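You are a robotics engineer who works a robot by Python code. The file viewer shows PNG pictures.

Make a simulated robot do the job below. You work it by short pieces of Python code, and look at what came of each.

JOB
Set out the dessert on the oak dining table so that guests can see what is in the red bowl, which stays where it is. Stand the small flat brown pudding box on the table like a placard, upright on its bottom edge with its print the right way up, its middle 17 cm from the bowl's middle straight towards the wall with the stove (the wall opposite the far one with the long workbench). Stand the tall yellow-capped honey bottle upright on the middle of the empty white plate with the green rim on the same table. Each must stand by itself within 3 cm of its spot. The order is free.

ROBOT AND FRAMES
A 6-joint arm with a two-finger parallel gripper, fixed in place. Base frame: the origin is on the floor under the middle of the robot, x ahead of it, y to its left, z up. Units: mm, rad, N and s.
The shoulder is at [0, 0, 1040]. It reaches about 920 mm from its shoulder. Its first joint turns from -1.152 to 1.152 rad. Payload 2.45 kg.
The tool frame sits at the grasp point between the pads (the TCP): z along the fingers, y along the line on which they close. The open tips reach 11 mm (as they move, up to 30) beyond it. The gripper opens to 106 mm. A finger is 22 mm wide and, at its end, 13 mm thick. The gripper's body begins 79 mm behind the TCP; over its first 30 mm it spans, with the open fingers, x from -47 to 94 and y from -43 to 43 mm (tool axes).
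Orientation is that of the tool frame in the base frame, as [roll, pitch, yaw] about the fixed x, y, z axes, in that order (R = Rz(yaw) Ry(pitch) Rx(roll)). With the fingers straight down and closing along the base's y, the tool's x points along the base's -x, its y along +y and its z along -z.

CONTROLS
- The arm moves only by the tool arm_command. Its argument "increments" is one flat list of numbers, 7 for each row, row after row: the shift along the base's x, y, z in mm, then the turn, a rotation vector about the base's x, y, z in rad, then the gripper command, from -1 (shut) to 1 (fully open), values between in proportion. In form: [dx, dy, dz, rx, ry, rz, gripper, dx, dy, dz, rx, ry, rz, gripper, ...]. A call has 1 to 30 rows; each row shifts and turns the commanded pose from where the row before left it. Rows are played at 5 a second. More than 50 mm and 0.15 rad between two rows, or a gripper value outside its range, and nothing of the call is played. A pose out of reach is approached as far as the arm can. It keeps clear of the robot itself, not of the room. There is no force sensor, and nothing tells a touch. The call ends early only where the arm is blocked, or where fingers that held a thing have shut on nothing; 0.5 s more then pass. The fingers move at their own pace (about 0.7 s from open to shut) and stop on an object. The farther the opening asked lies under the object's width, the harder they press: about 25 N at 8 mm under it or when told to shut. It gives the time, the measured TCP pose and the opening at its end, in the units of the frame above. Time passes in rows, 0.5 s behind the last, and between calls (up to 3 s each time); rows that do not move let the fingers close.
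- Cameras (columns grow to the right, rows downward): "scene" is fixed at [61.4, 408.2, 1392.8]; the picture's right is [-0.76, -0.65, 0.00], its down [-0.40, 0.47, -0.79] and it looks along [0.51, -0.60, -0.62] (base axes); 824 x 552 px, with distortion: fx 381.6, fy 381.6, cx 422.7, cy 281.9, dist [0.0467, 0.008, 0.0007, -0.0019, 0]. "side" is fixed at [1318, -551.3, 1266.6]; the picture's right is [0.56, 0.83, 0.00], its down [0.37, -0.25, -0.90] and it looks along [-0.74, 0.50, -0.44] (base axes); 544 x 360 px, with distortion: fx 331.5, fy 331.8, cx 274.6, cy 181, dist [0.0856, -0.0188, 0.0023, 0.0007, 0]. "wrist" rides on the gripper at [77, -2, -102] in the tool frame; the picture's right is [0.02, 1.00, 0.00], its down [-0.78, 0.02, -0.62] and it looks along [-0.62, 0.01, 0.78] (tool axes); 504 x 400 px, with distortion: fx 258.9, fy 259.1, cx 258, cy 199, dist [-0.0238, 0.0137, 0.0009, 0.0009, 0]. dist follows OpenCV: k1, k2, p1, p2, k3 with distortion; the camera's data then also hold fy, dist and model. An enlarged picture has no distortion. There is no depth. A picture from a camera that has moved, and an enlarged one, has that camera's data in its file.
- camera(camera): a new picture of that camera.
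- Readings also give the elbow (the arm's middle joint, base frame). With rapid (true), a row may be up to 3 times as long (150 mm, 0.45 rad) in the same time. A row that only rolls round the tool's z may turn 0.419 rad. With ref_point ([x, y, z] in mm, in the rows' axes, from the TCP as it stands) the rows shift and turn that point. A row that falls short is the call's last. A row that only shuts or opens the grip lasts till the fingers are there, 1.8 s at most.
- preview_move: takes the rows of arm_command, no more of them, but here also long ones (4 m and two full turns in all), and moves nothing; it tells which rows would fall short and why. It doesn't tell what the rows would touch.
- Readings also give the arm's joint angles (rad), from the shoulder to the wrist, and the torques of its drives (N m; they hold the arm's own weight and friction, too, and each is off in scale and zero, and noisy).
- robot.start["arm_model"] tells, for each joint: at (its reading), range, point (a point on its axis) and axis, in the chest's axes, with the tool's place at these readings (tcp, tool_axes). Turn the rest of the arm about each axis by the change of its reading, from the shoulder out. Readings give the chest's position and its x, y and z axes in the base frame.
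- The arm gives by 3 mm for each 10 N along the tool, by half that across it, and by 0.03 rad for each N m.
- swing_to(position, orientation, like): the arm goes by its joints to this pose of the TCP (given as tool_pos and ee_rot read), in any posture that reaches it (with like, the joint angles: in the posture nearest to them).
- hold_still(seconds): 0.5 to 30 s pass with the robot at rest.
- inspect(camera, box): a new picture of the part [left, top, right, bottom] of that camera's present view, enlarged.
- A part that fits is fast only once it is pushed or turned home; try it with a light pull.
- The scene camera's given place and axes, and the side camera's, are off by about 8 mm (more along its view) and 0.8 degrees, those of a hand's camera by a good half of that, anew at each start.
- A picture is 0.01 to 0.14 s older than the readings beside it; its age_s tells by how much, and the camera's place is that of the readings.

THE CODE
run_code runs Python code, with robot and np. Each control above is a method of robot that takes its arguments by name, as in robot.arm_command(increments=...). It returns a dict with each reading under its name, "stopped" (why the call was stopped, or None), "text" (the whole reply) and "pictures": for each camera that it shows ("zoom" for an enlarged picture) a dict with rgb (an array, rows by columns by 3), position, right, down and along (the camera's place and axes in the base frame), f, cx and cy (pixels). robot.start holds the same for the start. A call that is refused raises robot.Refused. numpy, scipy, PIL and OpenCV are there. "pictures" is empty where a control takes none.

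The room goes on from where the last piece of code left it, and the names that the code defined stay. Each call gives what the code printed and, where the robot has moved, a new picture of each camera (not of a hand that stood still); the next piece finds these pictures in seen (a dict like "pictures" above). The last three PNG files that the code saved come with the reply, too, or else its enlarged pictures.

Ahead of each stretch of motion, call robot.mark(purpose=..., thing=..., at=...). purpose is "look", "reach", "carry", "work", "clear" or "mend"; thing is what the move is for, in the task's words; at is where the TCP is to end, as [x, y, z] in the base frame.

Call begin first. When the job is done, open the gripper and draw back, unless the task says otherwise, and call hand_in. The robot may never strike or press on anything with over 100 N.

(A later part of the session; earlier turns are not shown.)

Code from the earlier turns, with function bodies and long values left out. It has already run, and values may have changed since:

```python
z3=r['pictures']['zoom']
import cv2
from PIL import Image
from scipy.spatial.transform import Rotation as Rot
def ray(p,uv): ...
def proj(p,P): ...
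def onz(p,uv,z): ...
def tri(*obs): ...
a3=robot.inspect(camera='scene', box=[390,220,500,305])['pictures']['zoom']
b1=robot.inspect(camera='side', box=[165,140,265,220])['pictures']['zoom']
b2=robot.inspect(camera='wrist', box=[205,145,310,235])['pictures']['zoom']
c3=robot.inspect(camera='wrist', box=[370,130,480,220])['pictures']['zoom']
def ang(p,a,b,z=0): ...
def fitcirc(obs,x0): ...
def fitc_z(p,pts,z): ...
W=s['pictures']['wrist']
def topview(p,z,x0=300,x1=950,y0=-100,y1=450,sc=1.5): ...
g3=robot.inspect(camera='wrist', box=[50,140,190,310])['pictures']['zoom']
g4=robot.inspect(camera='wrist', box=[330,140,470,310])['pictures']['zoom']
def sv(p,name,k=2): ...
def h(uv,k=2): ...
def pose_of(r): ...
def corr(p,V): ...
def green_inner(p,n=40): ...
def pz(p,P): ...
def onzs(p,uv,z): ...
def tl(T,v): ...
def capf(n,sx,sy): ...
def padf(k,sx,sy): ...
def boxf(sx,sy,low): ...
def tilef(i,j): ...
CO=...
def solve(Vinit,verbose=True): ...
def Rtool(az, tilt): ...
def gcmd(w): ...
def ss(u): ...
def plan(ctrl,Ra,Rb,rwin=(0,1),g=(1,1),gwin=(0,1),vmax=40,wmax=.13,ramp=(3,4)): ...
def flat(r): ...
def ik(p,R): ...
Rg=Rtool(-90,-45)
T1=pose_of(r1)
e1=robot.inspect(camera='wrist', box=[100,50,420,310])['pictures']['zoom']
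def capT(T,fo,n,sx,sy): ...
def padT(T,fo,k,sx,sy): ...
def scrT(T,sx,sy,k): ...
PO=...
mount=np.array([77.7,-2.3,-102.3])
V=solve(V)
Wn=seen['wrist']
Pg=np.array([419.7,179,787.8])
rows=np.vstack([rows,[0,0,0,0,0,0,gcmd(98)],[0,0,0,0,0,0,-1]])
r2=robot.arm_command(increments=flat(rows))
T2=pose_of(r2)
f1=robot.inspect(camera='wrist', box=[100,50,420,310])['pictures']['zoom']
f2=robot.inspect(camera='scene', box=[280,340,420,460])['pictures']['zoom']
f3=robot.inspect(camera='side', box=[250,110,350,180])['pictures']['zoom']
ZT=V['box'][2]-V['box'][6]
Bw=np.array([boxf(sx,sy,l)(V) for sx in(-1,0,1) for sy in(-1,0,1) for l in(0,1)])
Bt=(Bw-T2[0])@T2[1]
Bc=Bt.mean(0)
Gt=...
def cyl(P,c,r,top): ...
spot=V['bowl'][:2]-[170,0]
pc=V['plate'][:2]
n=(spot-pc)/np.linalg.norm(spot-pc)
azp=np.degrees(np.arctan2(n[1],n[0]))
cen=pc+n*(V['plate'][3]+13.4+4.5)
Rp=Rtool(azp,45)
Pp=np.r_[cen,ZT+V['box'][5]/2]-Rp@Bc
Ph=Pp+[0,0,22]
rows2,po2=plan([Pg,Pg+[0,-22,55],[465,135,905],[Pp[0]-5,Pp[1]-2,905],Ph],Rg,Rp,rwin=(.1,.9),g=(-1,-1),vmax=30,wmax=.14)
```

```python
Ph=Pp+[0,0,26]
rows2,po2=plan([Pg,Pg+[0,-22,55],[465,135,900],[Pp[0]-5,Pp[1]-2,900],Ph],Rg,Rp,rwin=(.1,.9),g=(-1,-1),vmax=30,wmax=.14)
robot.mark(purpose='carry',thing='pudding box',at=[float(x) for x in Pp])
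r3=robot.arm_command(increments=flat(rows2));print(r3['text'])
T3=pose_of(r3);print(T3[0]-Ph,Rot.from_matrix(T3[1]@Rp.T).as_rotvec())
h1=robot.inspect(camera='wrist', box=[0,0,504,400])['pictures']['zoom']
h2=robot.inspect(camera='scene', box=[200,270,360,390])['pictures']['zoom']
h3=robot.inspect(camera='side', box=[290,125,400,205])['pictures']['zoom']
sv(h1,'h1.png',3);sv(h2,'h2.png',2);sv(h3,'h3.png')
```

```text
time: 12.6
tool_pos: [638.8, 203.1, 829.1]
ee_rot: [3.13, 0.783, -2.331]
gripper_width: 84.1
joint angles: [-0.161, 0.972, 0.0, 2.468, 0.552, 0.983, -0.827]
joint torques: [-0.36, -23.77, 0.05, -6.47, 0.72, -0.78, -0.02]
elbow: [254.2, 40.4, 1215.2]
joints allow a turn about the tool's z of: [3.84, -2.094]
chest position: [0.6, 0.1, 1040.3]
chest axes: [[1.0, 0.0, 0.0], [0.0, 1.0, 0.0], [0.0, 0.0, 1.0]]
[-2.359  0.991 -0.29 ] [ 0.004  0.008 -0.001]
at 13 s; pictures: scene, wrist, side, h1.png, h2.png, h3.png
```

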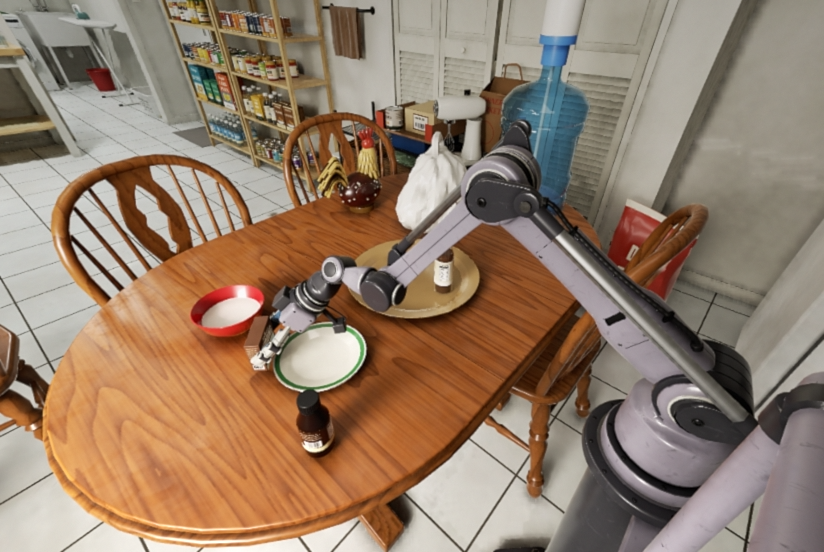

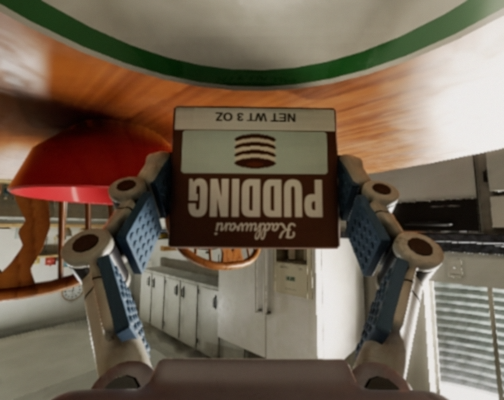

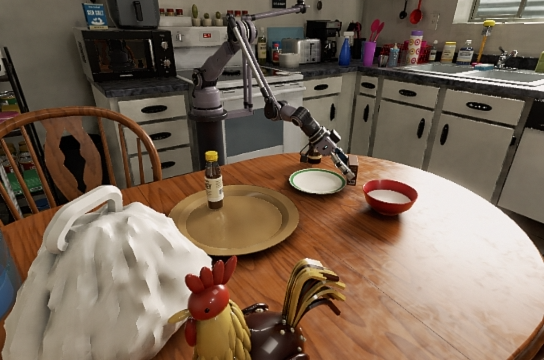

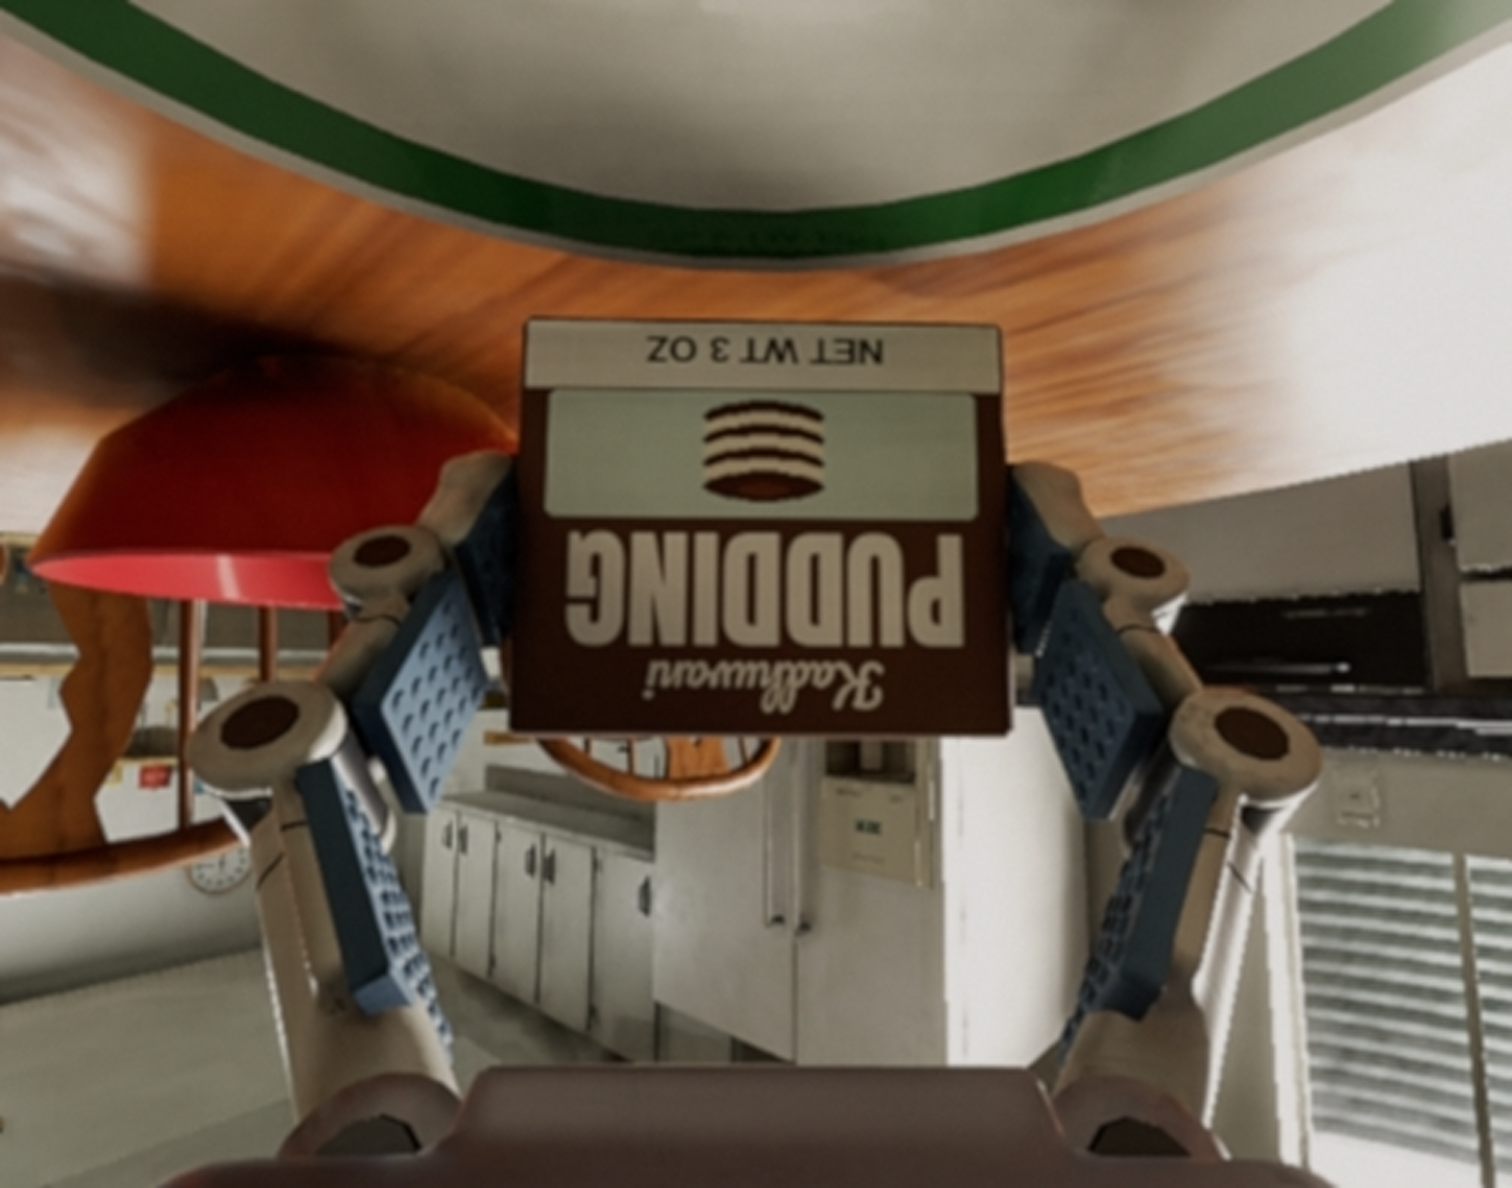

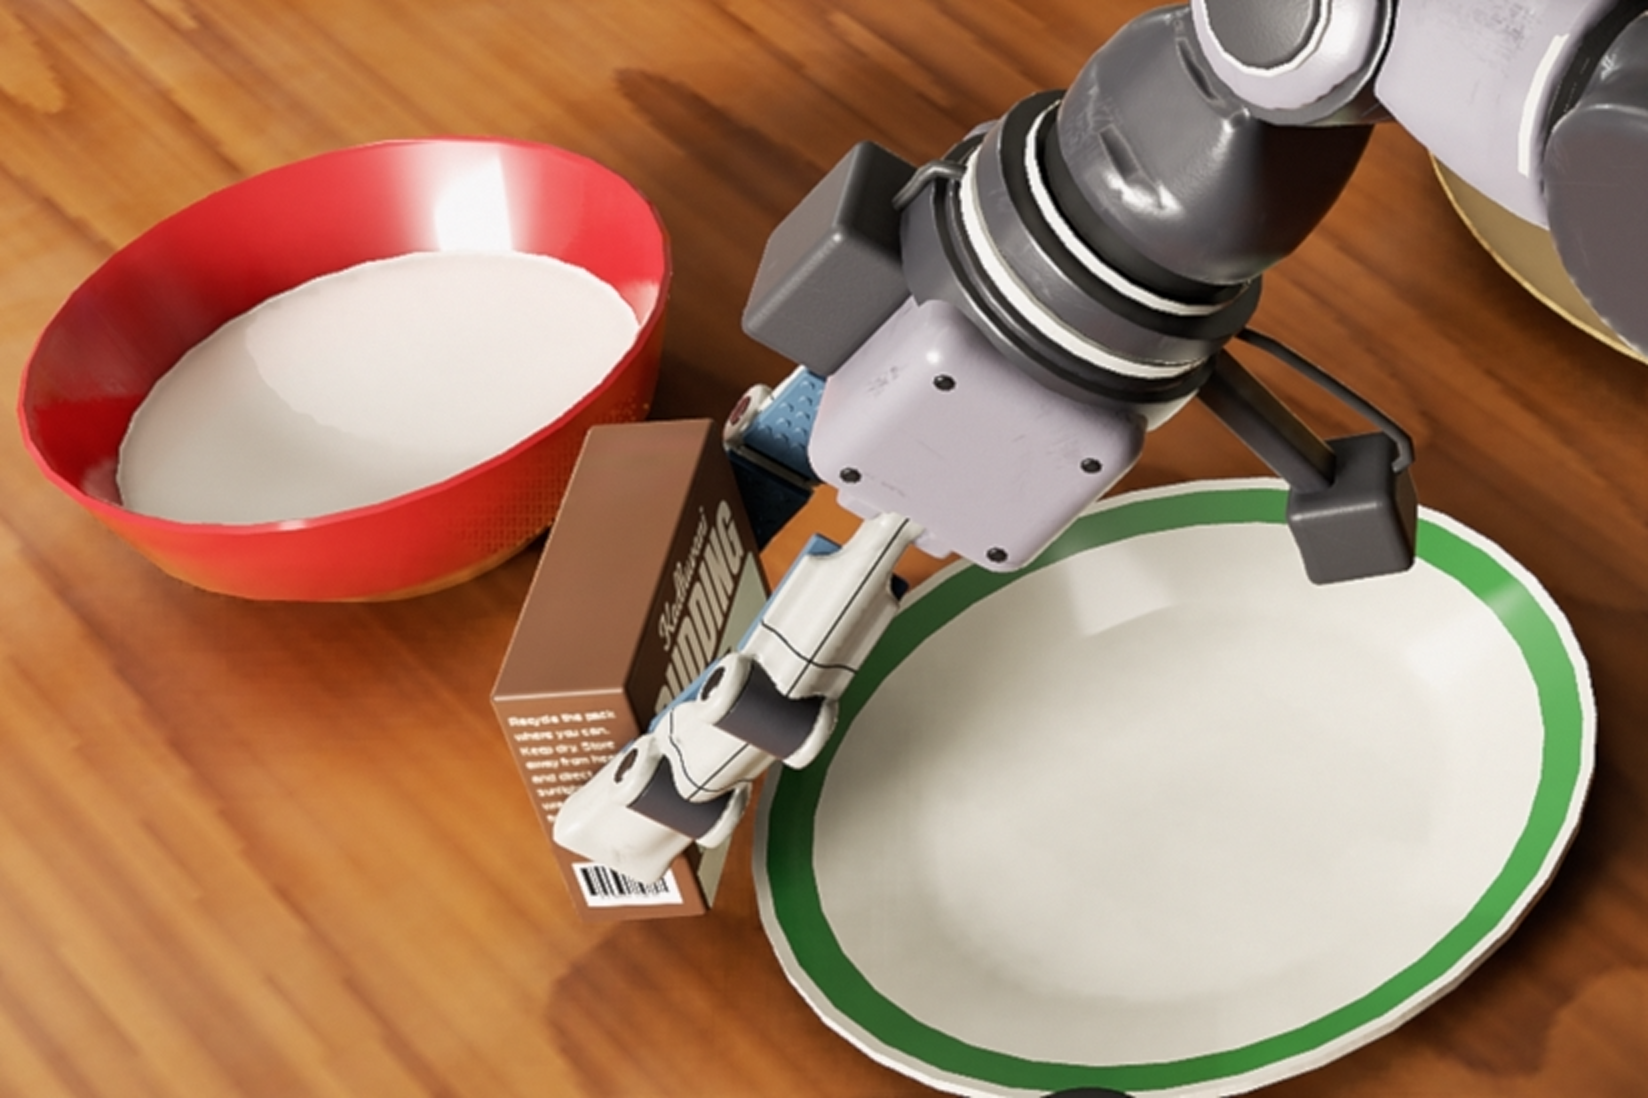

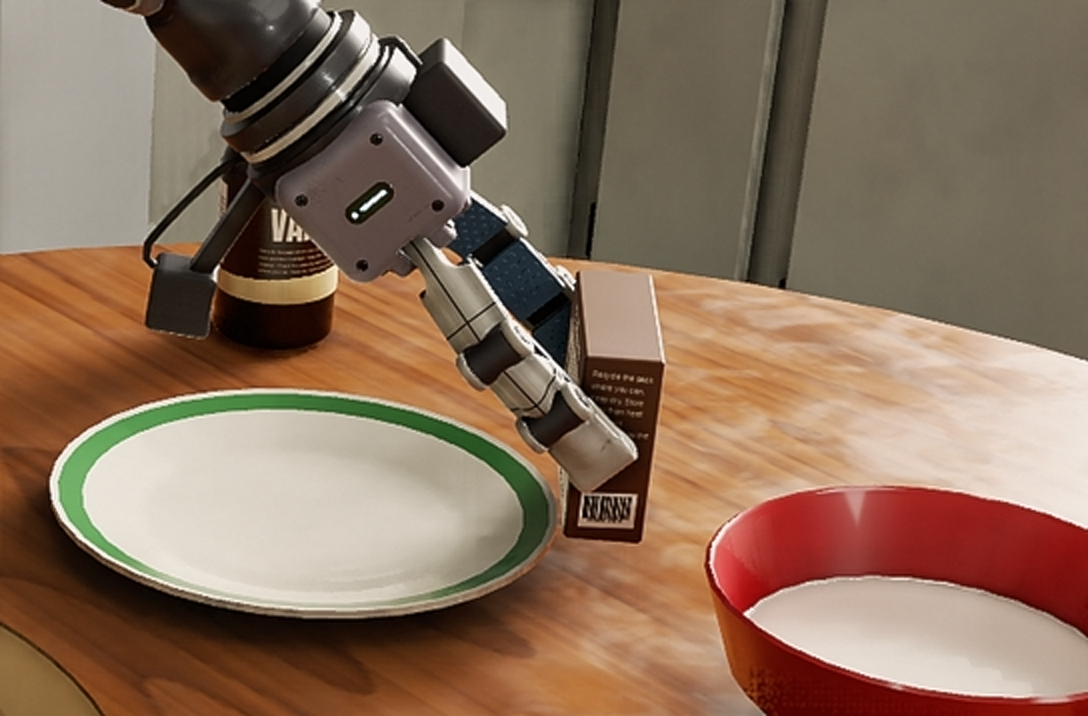

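```python
h1['cam']='wrist';h1['T']=T3;h2['cam']='scene';h3['cam']='side'
print((h1['position']-T3[0])@T3[1]);h1['pos_given']=h1['position'];h1['position']=tl(T3,mount)
def Rup(b): return (Rot.from_euler('z',b[3],degrees=True)*Rot.from_euler('xy',b[4:6],degrees=True)).as_matrix()
def upf(name,su,front,top):
    def f(V):
        b=V[name];d=V['box'];return b[:3]+Rup(b)@np.array([(-1 if front else 1)*d[6]/2,su*d[4]/2,(1 if top else -1)*d[5]/2])
    return f
V['held']=np.array([650,215,821,47,0,0.])
for p,k,l in [(h2,2,[((622,690),1,1,1),((493,697),1,0,1),((712,419),-1,1,1),((589,426),-1,0,1),((705,913),1,1,0),((585,920),1,0,0)]),
 (h3,2,[((586,355),-1,1,1),((665,361),-1,0,1),((565,536),-1,1,0),((641,543),-1,0,0),((578,270),1,1,1),((651,274),1,0,1)]),
 (h1,3,[((525,318),-1,1,0),((1002,325),1,1,0),((509,731),-1,1,1),((1010,734),1,1,1)])]:
    for uv,a,b,c in l: PO.append((p,h(uv,k),upf('held',a,b,c),.6))
for p,T,k,sy,l in [(h2,T3,2,1,[((944,382),-1,3),((850,474),-1,2),((1091,465),1,3),((996,554),1,2)]),(h3,T3,2,-1,[((376,139),-1,3),((438,205),-1,2),((302,201),1,3),((362,265),1,2)])]:
    for uv,sx,j in l: PO.append((p,h(uv,k),scrT(T,sx,sy,j),.8))
CO.append((h1,[h(u,3) for u in [(150,113),(300,176),(500,238),(640,263),(770,269),(900,261),(1100,222),(1300,145),(1450,68)]],'plate',1.5))
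V=solve(V)
ZT=V['box'][2]-V['box'][6];b=V['held'];pc=V['plate'][:2];spot=V['bowl'][:2]-[170,0]
print('ZT',ZT,'spot',spot,'err',np.linalg.norm(b[:2]-spot),'gap',(b[:2]-pc)@Rup(b)[:2,0]-V['box'][6]/2-V['plate'][3],'height',b[2]-V['box'][5]/2-ZT,'pred',tl(T3,Bc))
```

```text
[  76.35    -1.742 -103.805]
scene [ -9.8  -1.4  -2.4 -13.1  -0.8  15.3] +- [1.  1.1 1.5 1.9 1.6 1.3]
side [12.2  0.8  0.4  4.3  1.1  4.3] +- [1.7 1.8 1.9 1.1 1.5 1.9]
wrist [-1.7  2.1  3.4 -0.6 -5.6 -1.4] +- [0.2 0.2 0.8 1.1 1.4 1.3]
cap1 [ 11.5  66.3 -53.2] +- [0.3 0.3 0.8]
cap2 [ 11.6  65.4 -21.3] +- [0.3 0.3 0.8]
pad [ 10.6   8.9 -17.9 -24.8 -49.9] +- [0.2 0.8 0.9 0.8 0.8]
box [419.6 187.5 786.8   0.2  82.9  70.   26.4] +- [0.2 0.6 0.7 0.2 0.3 0.3 0.3]
plate [575.7 132.3 776.   94.9] +- [0.4 0.6 0.7 0.2]
bowl [809.4 200.3 818.2  74.6] +- [0.6 0.7 0.6 0.2]
hcap [ 528.9 -219.   934. ] +- [0.8 0.6 1. ]
vcap [420.7 250.8 887.8] +- [0.8 0.8 0.8]
tile [  0.2 243.  -24.9 309.7] +- [0.3 2.3 2.7 1.6]
fo1 [-3.9  4.8] +- [0.2 0.3]
scr [  17.    38.9  -92.9 -125. ] +- [0.2 0.3 0.8 0.7]
held [648.9 213.5 819.8  46.9  -0.1   0.5] +- [0.4 0.6 0.6 0.3 0.3 0.3]
rms 0.5976100976473155 [(14, np.float64(2.3))]
ZT 760.424971029813 spot [639.399 200.255] err 16.312457327716764 gap 1.2044298914493368 height 24.401688242967452 pred [649.463 215.318 820.745]
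at 13 s; pictures: none, as the robot has not moved
```

```python
t=np.array([-n[1],n[0],0]);rv=-0.005*t-0.002*np.r_[n,0]
rows=np.array([[2.0,0.7,-3,*(rv/2),-1],[2.0,0.8,-6,*(rv/2),-1],[0,0,-7,0,0,0,-1],[0,0,-5,0,0,0,-1],[0,0,-3,0,0,0,-1],[0,0,-1.6,0,0,0,-1]])
Pc=Ph+rows[:,:3].sum(0);Rc=Rot.from_rotvec(rv).as_matrix()@Rp
robot.mark(purpose='carry',thing='pudding box',at=[float(x) for x in Pc])
r4=robot.arm_command(increments=flat(rows));print(r4['text'])
T4=pose_of(r4);print(T4[0]-Pc,T4[0]-T3[0])
i1=robot.inspect(camera='scene', box=[215,305,325,385])['pictures']['zoom']
i2=robot.inspect(camera='side', box=[290,125,400,205])['pictures']['zoom']
sv(i1,'i1.png',2);sv(i2,'i2.png',2)
```

```text
time: 14.2
tool_pos: [643.7, 204.1, 805.4]
ee_rot: [-3.139, 0.792, -2.321]
gripper_width: 84.1
joint angles: [-0.161, 1.049, 0.0, 2.508, 0.553, 0.972, -0.833]
joint torques: [-0.01, -24.16, -0.03, -6.21, 0.7, -0.62, -0.06]
elbow: [267.7, 44.6, 1195.8]
joints allow a turn about the tool's z of: [3.84, -2.094]
chest position: [0.6, 0.1, 1040.3]
chest axes: [[1.0, 0.0, 0.0], [0.0, 1.0, 0.0], [0.0, 0.0, 1.0]]
[-1.459  0.491  1.61 ] [  4.9   1.  -23.7]
at 14 s; pictures: scene, wrist, side, i1.png, i2.png
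```

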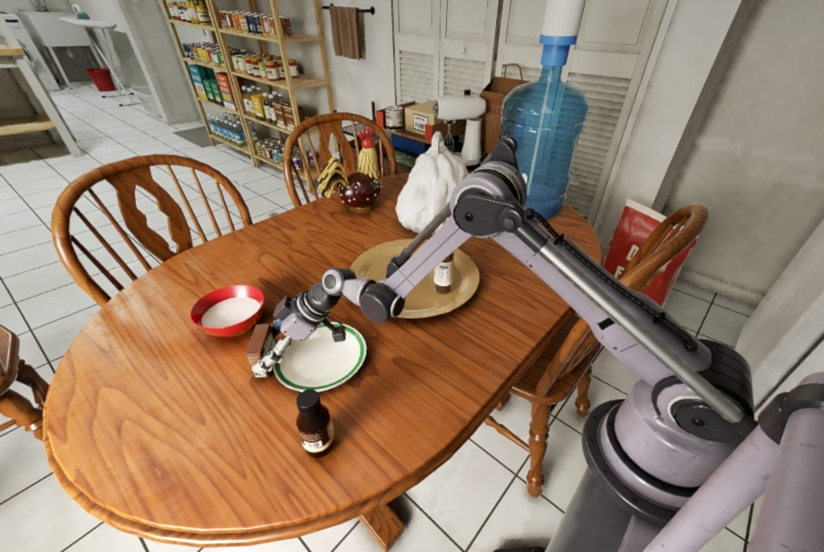

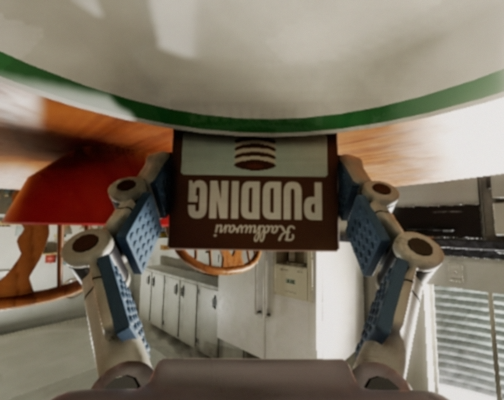

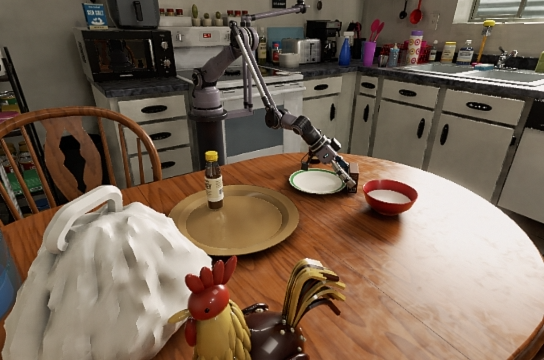

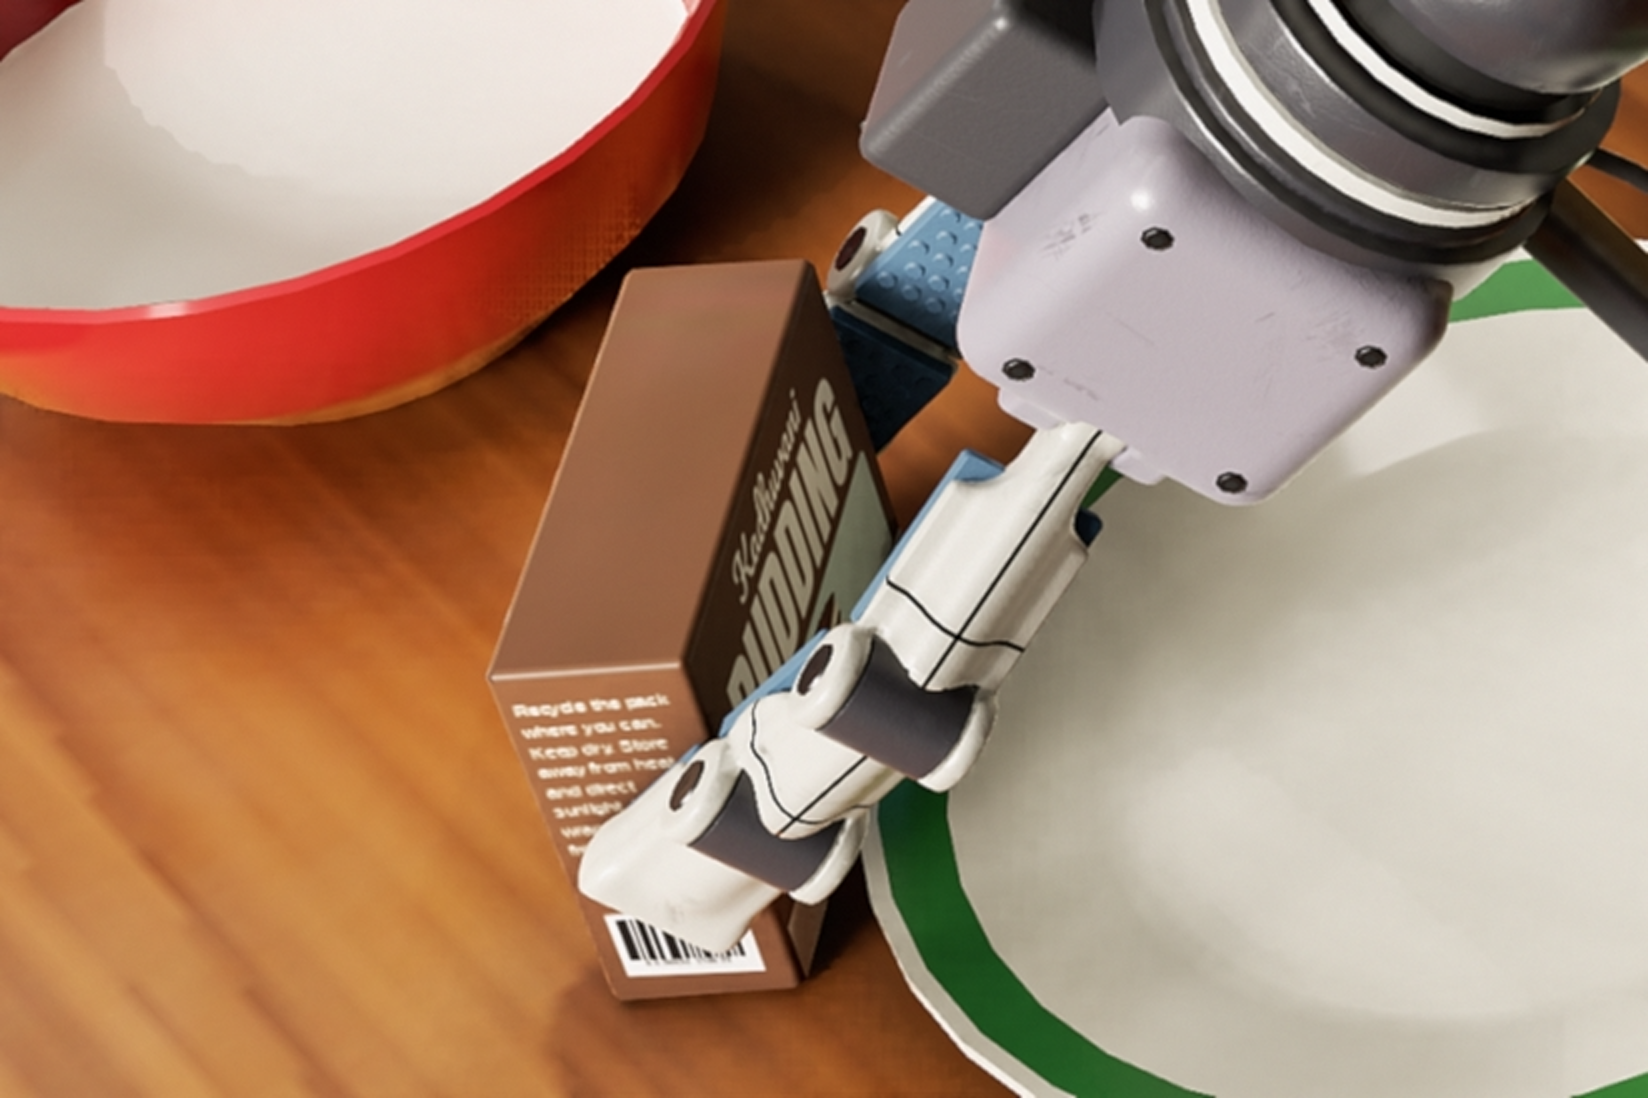

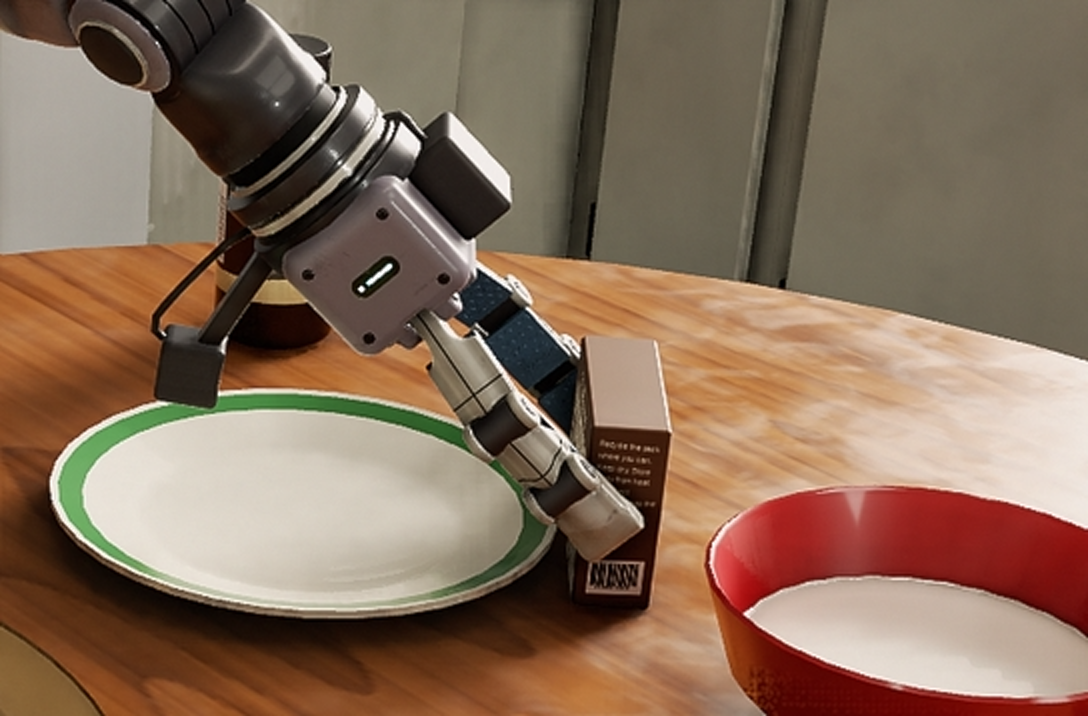

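```python
hc=V['hcap']
def prof(p,uv):
    o,d=ray(corr(p,V),uv);tt=((hc[:2]-o[:2])@d[:2])/(d[:2]@d[:2]);P=o+tt*d
    return round(float(np.linalg.norm(P[:2]-hc[:2])),1),round(float(P[2]),1)
for uv in [(372,95),(461,100),(345,240),(472,240),(342,390),(463,400),(342,440),(458,440)]: print('scene',uv,prof(a3,uv))
for uv in [(223,160),(301,155),(233,260),(307,255),(237,298),(307,294)]: print('side',uv,prof(b1,uv))
def ring(p,c,r,z,im,k,col=(0,255,255)):
    a=np.linspace(0,2*np.pi,60);uv=pz(corr(p,V),np.c_[c[0]+r*np.cos(a),c[1]+r*np.sin(a),np.full(60,z)])
    cv2.polylines(im,[(((uv+.5)*k-.5)*16).astype(np.int32)],True,col,1,cv2.LINE_AA,4)
for p,nm in((a3,'o1.png'),(b1,'o2.png')):
    im=cv2.resize(p['rgb'],None,fx=2,fy=2,interpolation=cv2.INTER_CUBIC)
    for z,r in((765,22),(850,22.5),(934,15)): ring(p,hc,r,z,im,2)
    Image.fromarray(im).save(nm)
Rh=Rtool(0,52);Phg=np.array([hc[0],hc[1],843])-14*Rh[:,2];Phpre=Phg-75*Rh[:,2];print(Phg,Phpre)
rows5,po5=plan([Pc,Pc-110*Rc[:,2],[430,-40,950],Phpre-50*Rh[:,2],Phpre],Rc,Rh,rwin=(.12,.8),g=(1,1),vmax=42)
Go=np.array([[x,y,z] for x in(-47,0,47) for y in(-43,0,43) for z in(-79,-130)]+[[x,y,z] for x in(60,97) for y in(-18,18) for z in(-85,-125)]+[[x,y,z] for x in(-12,12) for y in(-75,-53,53,75) for z in(-52,-20)]+[[x,y,11] for x in(-11,11) for y in(-66,-53,53,66)],float)
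for p,R in po5+[(Phg,Rh)]:
    A=Go@R.T+p
    print(p.round(0),'van %.0f plate %.0f honey %.0f cap %.0f table %.0f'%(cyl(A,V['vcap'],26,888),cyl(A,pc,95,776),cyl(A,hc,23,900),cyl(A,hc,16,934),A[:,2].min()-ZT))
print(robot.preview_move(increments=flat(rows5))['text'])
```

```text
scene (372, 95) (15.8, 929.7)
scene (461, 100) (16.8, 929.3)
scene (345, 240) (23.9, 865.8)
scene (472, 240) (24.4, 868.5)
scene (342, 390) (23.2, 793.8)
scene (463, 400) (25.2, 792.0)
scene (342, 440) (22.5, 768.3)
scene (458, 440) (24.4, 771.5)
side (223, 160) (24.4, 867.4)
side (301, 155) (24.1, 866.4)
side (233, 260) (24.4, 795.6)
side (307, 255) (23.2, 794.2)
side (237, 298) (24.2, 767.1)
side (307, 294) (21.3, 764.8)
[ 517.873 -219.02   851.619] [ 458.772 -219.02   897.794]
[645. 204. 804.] van 116 plate 19 honey 273 cap 280 table 28
[642. 200. 809.] van 113 plate 21 honey 270 cap 277 table 32
[631. 189. 822.] van 106 plate 31 honey 258 cap 265 table 46
[613. 169. 844.] van 98 plate 52 honey 238 cap 245 table 67
[590. 144. 866.] van 95 plate 74 honey 217 cap 224 table 90
[567. 117. 884.] van 96 plate 93 honey 203 cap 206 table 108
[544.  91. 899.] van 103 plate 107 honey 194 cap 194 table 123
[522.  66. 911.] van 116 plate 118 honey 178 cap 181 table 134
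[500.  41. 920.] van 133 plate 128 honey 161 cap 162 table 143
[481.  15. 928.] van 153 plate 139 honey 143 cap 146 table 149
[462. -14. 935.] van 177 plate 153 honey 129 cap 129 table 154
[446. -46. 940.] van 206 plate 169 honey 110 cap 109 table 157
[433. -83. 942.] van 241 plate 188 honey 93 cap 90 table 158
[ 425. -123.  940.] van 279 plate 208 honey 82 cap 78 table 156
[ 424. -163.  934.] van 318 plate 229 honey 75 cap 73 table 149
[ 431. -197.  923.] van 349 plate 244 honey 70 cap 72 table 139
[ 443. -215.  910.] van 365 plate 245 honey 63 cap 69 table 126
[ 455. -219.  901.] van 369 plate 240 honey 56 cap 63 table 116
[ 459. -219.  898.] van 369 plate 238 honey 53 cap 60 table 113
[ 518. -219.  852.] van 372 plate 205 honey 30 cap 29 table 67
every row is in reach
at 14 s; pictures: scene, wrist, side, o1.png, o2.png
```

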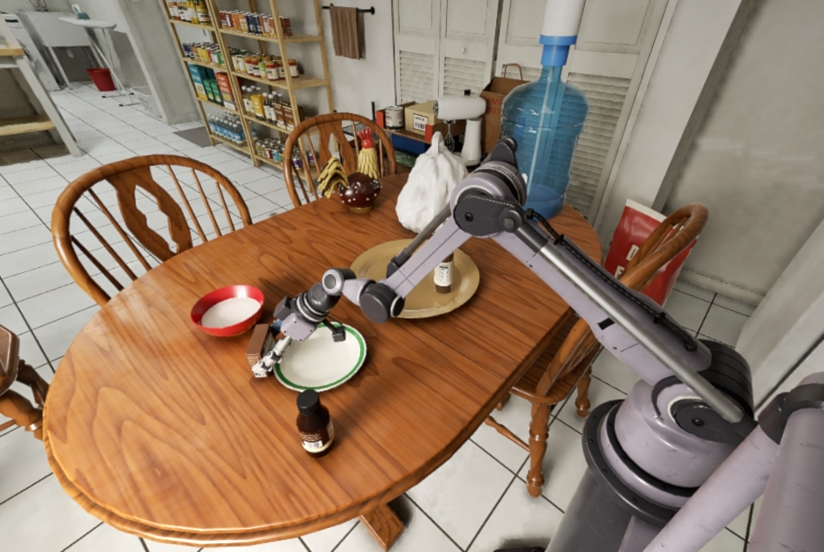

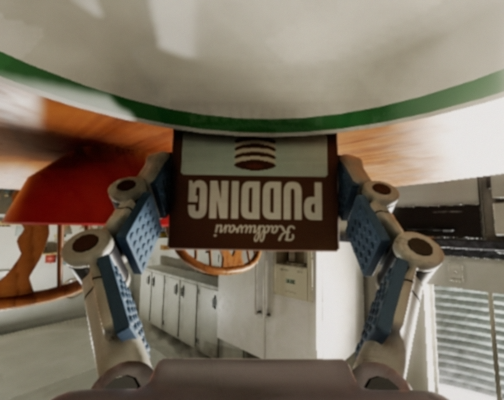

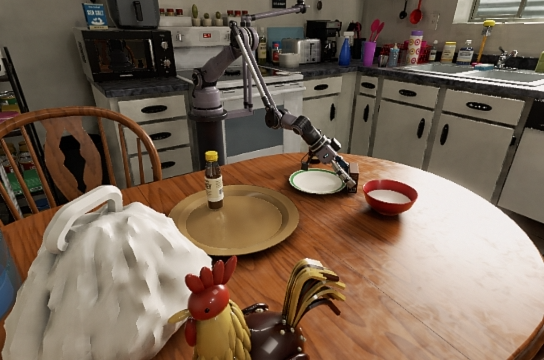

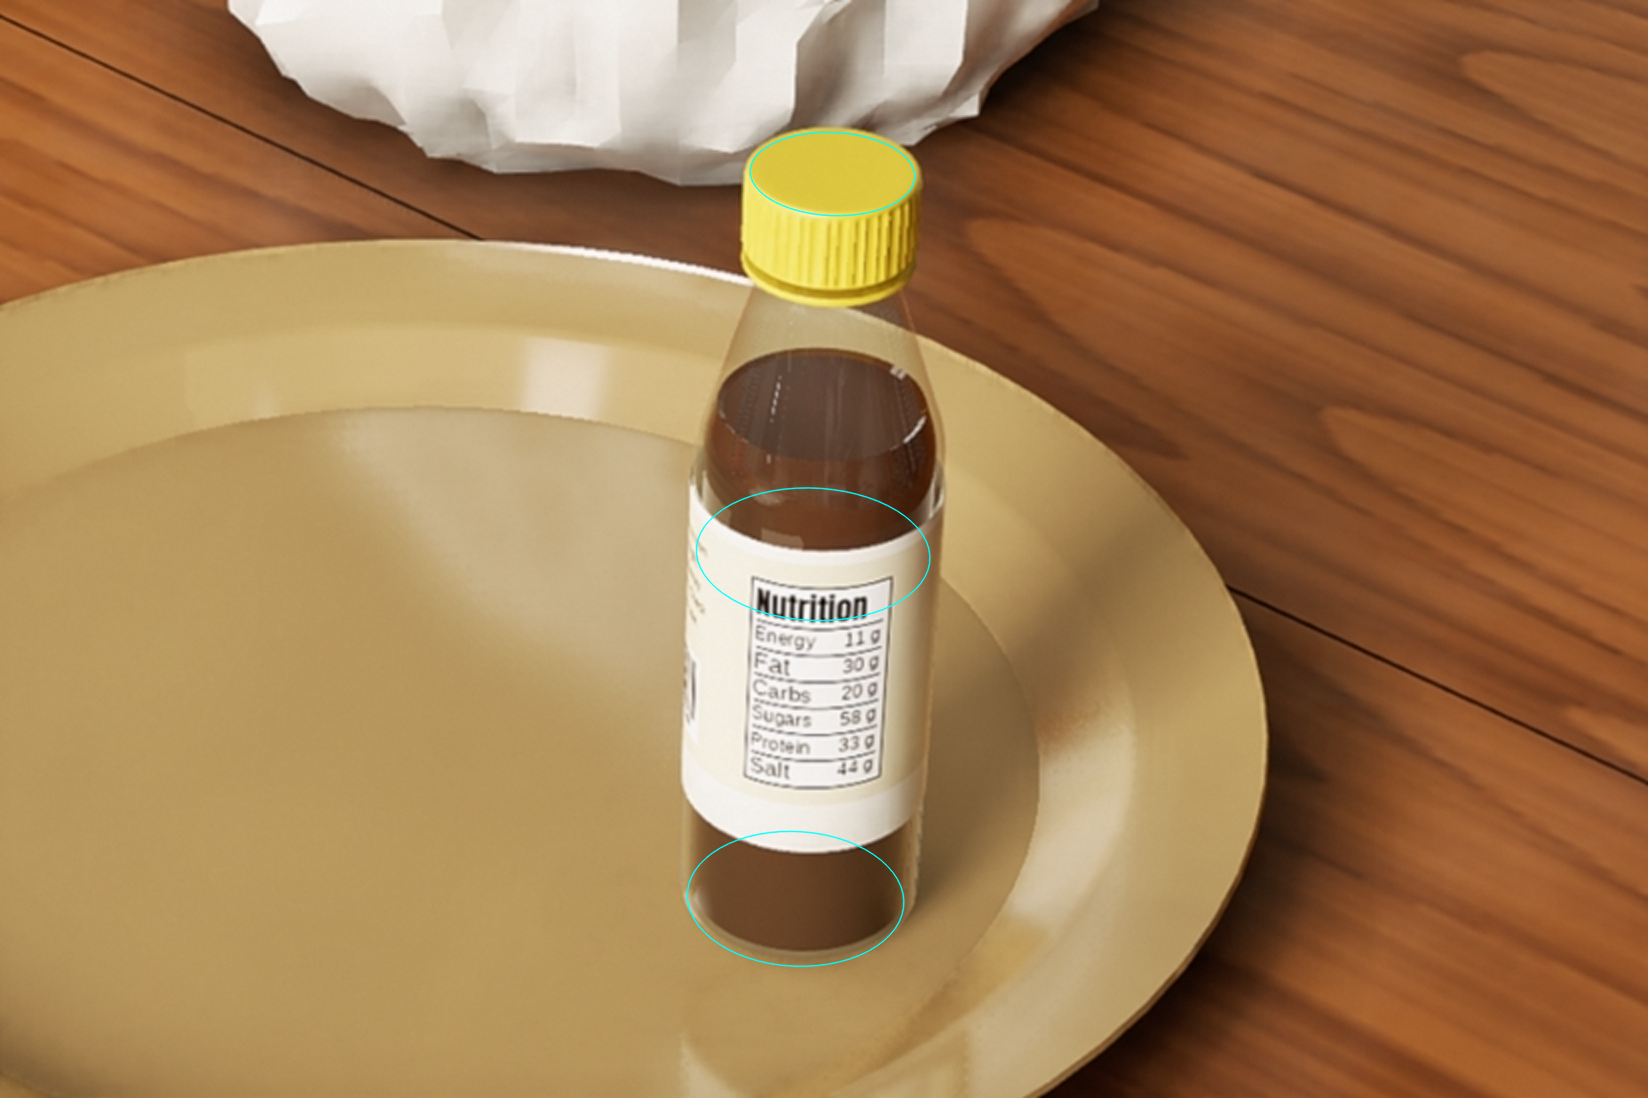

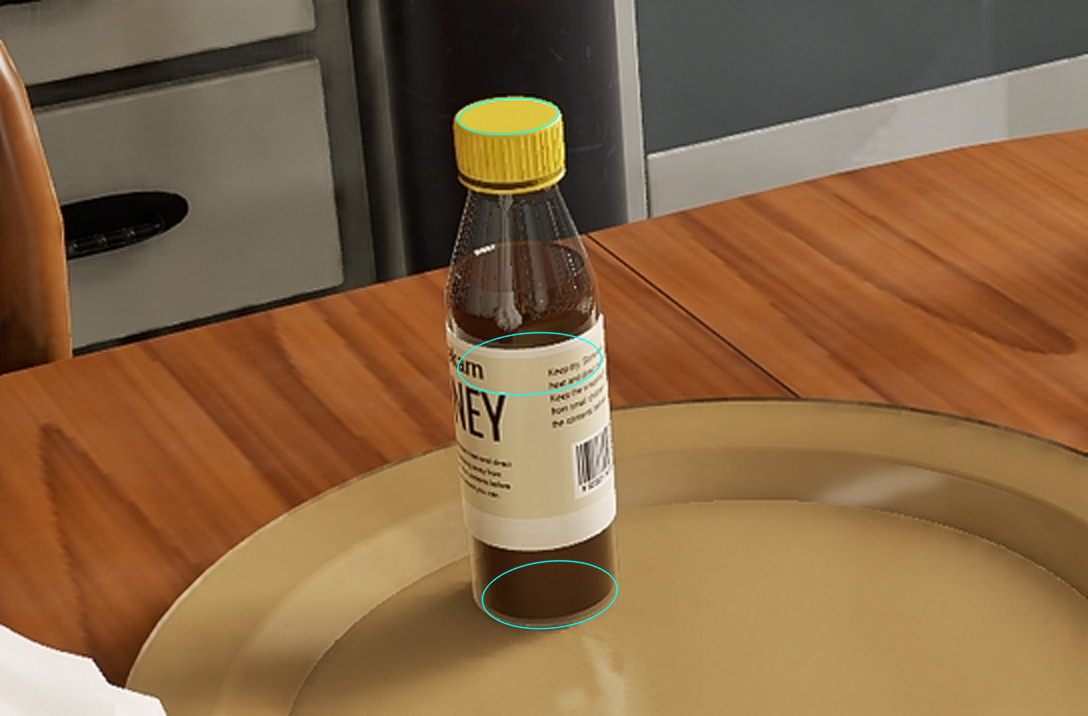

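```python
Pr=Pc-65*Rc[:,2]
rows,_=plan([Pc,Pr],Rc,Rc,g=(1,1),vmax=25,ramp=(2,1.5))
rows=np.vstack([[0,0,0,0,0,0,1],rows])
robot.mark(purpose='clear',thing='pudding box',at=[float(x) for x in Pr])
r5=robot.arm_command(increments=flat(rows));print(r5['text'])
T5=pose_of(r5);print(T5[0]-Pr)
j1=robot.inspect(camera='scene', box=[215,305,325,385])['pictures']['zoom']
j2=robot.inspect(camera='side', box=[310,145,400,205])['pictures']['zoom']
sv(j1,'j1.png',2);sv(j2,'j2.png',2)
```

```text
time: 16.1
tool_pos: [612.4, 170.3, 852.5]
ee_rot: [-3.138, 0.793, -2.319]
gripper_width: 105.8
joint angles: [-0.103, 0.857, 0.0, 2.512, 0.585, 1.002, -0.892]
joint torques: [0.16, -22.4, 0.08, -6.4, 0.78, -0.55, -0.09]
elbow: [234.0, 24.9, 1244.9]
joints allow a turn about the tool's z of: [3.84, -2.094]
chest position: [0.6, 0.1, 1040.3]
chest axes: [[1.0, 0.0, 0.0], [0.0, 1.0, 0.0], [0.0, 0.0, 1.0]]
[-1.156  0.379  2.979]
at 16 s; pictures: scene, wrist, side, j1.png, j2.png
```

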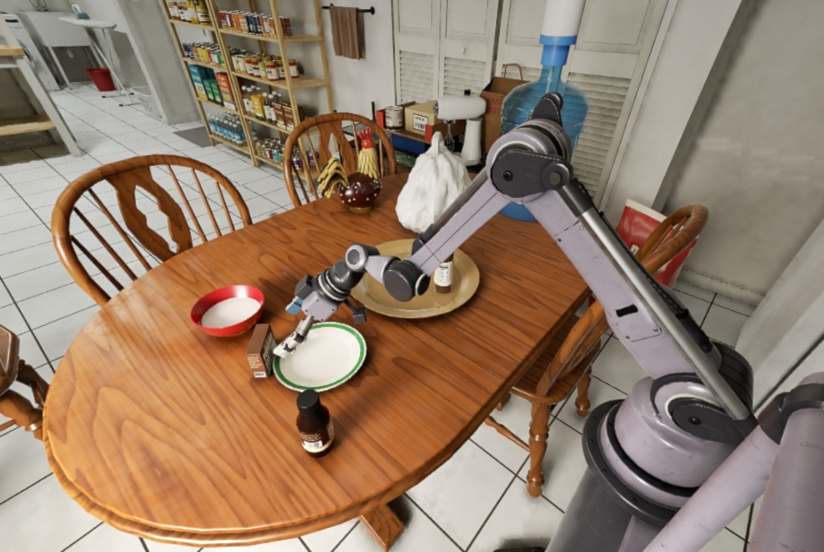

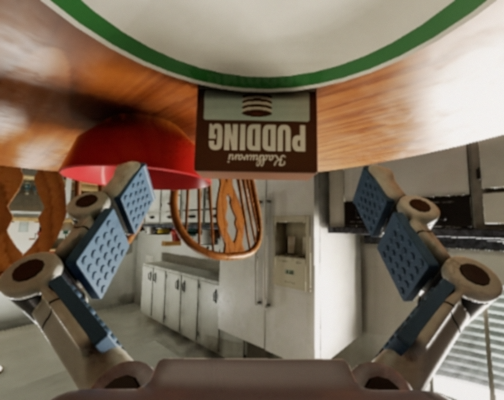

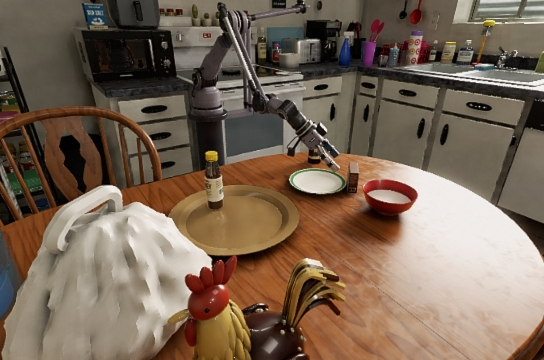

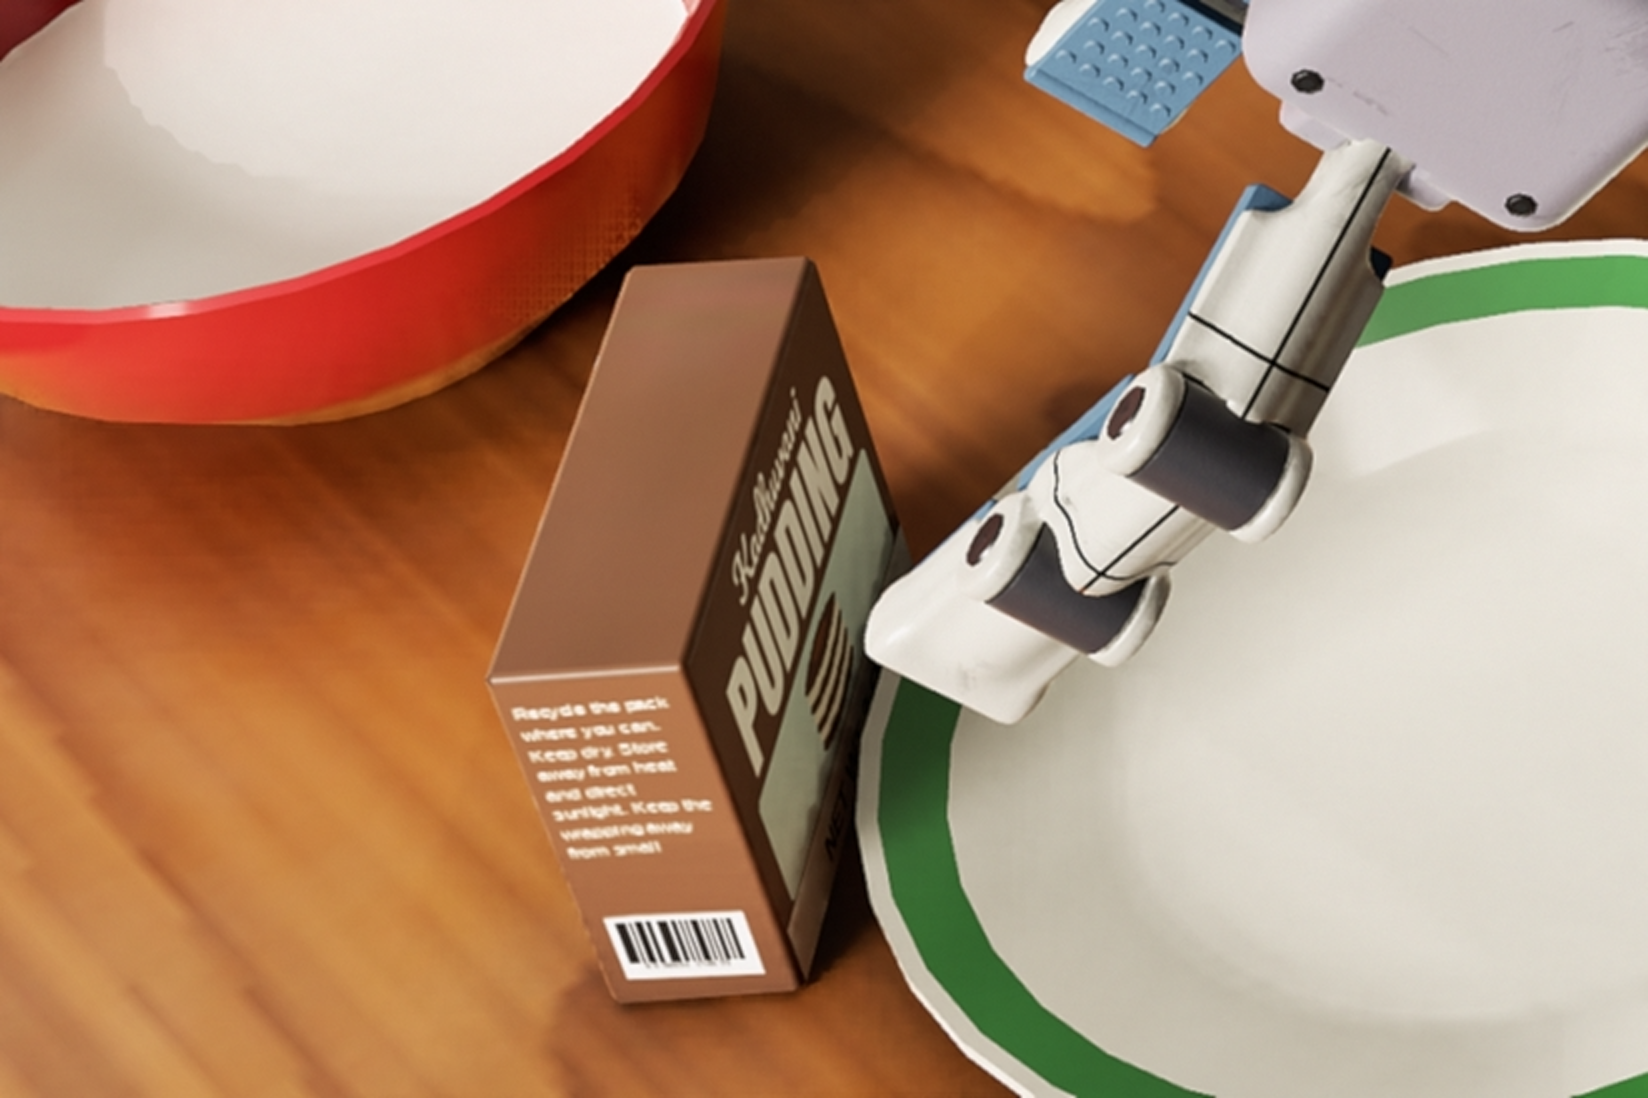

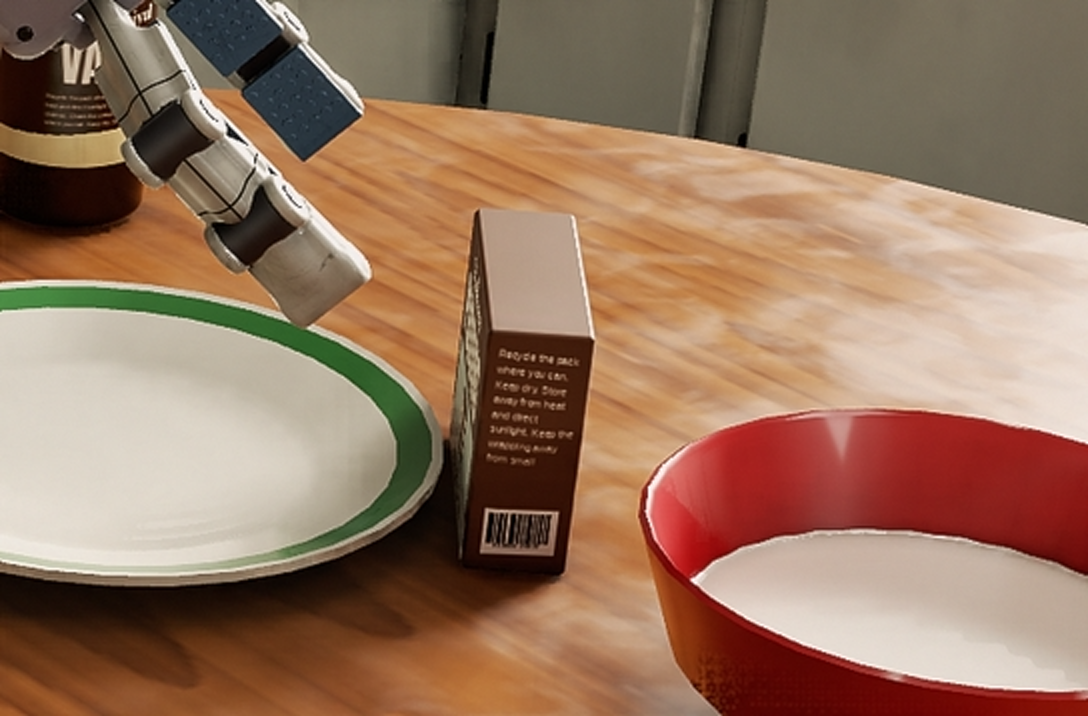

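```python
j1['cam']='scene';j2['cam']='side'
V['stand']=np.array([653,215,795,47,0,0.])
for p,k,l in [(j1,2,[((681,666),1,1,1),((488,680),1,0,1),((809,257),-1,1,1),((628,268),-1,0,1),((803,989),1,1,0),((616,1004),1,0,0)]),
 (j2,2,[((492,332),-1,1,1),((595,338),-1,0,1),((463,566),-1,1,0),((564,574),-1,0,0),((478,209),1,1,1),((574,214),1,0,1)])]:
    for uv,a,b,c in l: PO.append((p,h(uv,k),upf('stand',a,b,c),.6))
V=solve(V,False);b=V['stand'];pc=V['plate'][:2];spot=V['bowl'][:2]-[170,0]
err=np.linalg.norm(b[:2]-spot)
print(b,'spot',spot,'err',err,'gap',(b[:2]-pc)@Rup(b)[:2,0]-V['box'][6]/2-V['plate'][3],'bottom',b[2]-V['box'][5]/2,V['hcap'],V['plate'])
if err<25:
    hc=np.array([528.5,-219.7,934]);Phg=np.array([hc[0],hc[1],843])-14*Rh[:,2];Phpre=Phg-70*Rh[:,2]
    rows5,po5=plan([T5[0],T5[0]-50*Rc[:,2],[430,-40,945],Phpre-50*Rh[:,2],Phpre],T5[1],Rh,rwin=(.0,.85),g=(1,gcmd(85)),gwin=(.5,.51),vmax=42)
    robot.mark(purpose='reach',thing='honey bottle',at=[float(x) for x in Phg])
    r6=robot.arm_command(increments=flat(rows5));print(r6['text'])
    T6=pose_of(r6);print(T6[0]-Phpre,Rot.from_matrix(T6[1]@Rh.T).as_rotvec())
    k1=robot.inspect(camera='wrist', box=[70,0,440,300])['pictures']['zoom']
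    k2=robot.inspect(camera='scene', box=[400,200,560,310])['pictures']['zoom']
    k3=robot.inspect(camera='side', box=[130,110,280,215])['pictures']['zoom']
    sv(k1,'k1.png',3);sv(k2,'k2.png',2);sv(k3,'k3.png',2)
```

```text
[654.367 214.869 794.665  47.307   0.176   0.314] spot [639.386 200.282] err 20.909678948126064 gap 5.879401404016647 bottom 759.6382933078706 [ 528.894 -219.025  933.973] [575.7   132.261 776.021  94.926]
time: 19.8
tool_pos: [462.6, -218.1, 892.4]
ee_rot: [3.134, 0.906, 3.141]
gripper_width: 84.7
joint angles: [0.656, 0.562, 0.0, 2.81, 0.665, 0.901, -0.895]
joint torques: [0.17, -17.01, 0.05, -4.54, 0.75, -0.66, -0.05]
elbow: [132.0, -103.1, 1301.9]
joints allow a turn about the tool's z of: [3.84, -2.094]
chest position: [0.6, 0.1, 1040.3]
chest axes: [[1.0, 0.0, 0.0], [0.0, 1.0, 0.0], [0.0, 0.0, 1.0]]
[ 0.293  1.6   -2.316] [0.005 0.002 0.005]
at 20 s; pictures: scene, wrist, side, k1.png, k2.png, k3.png
```

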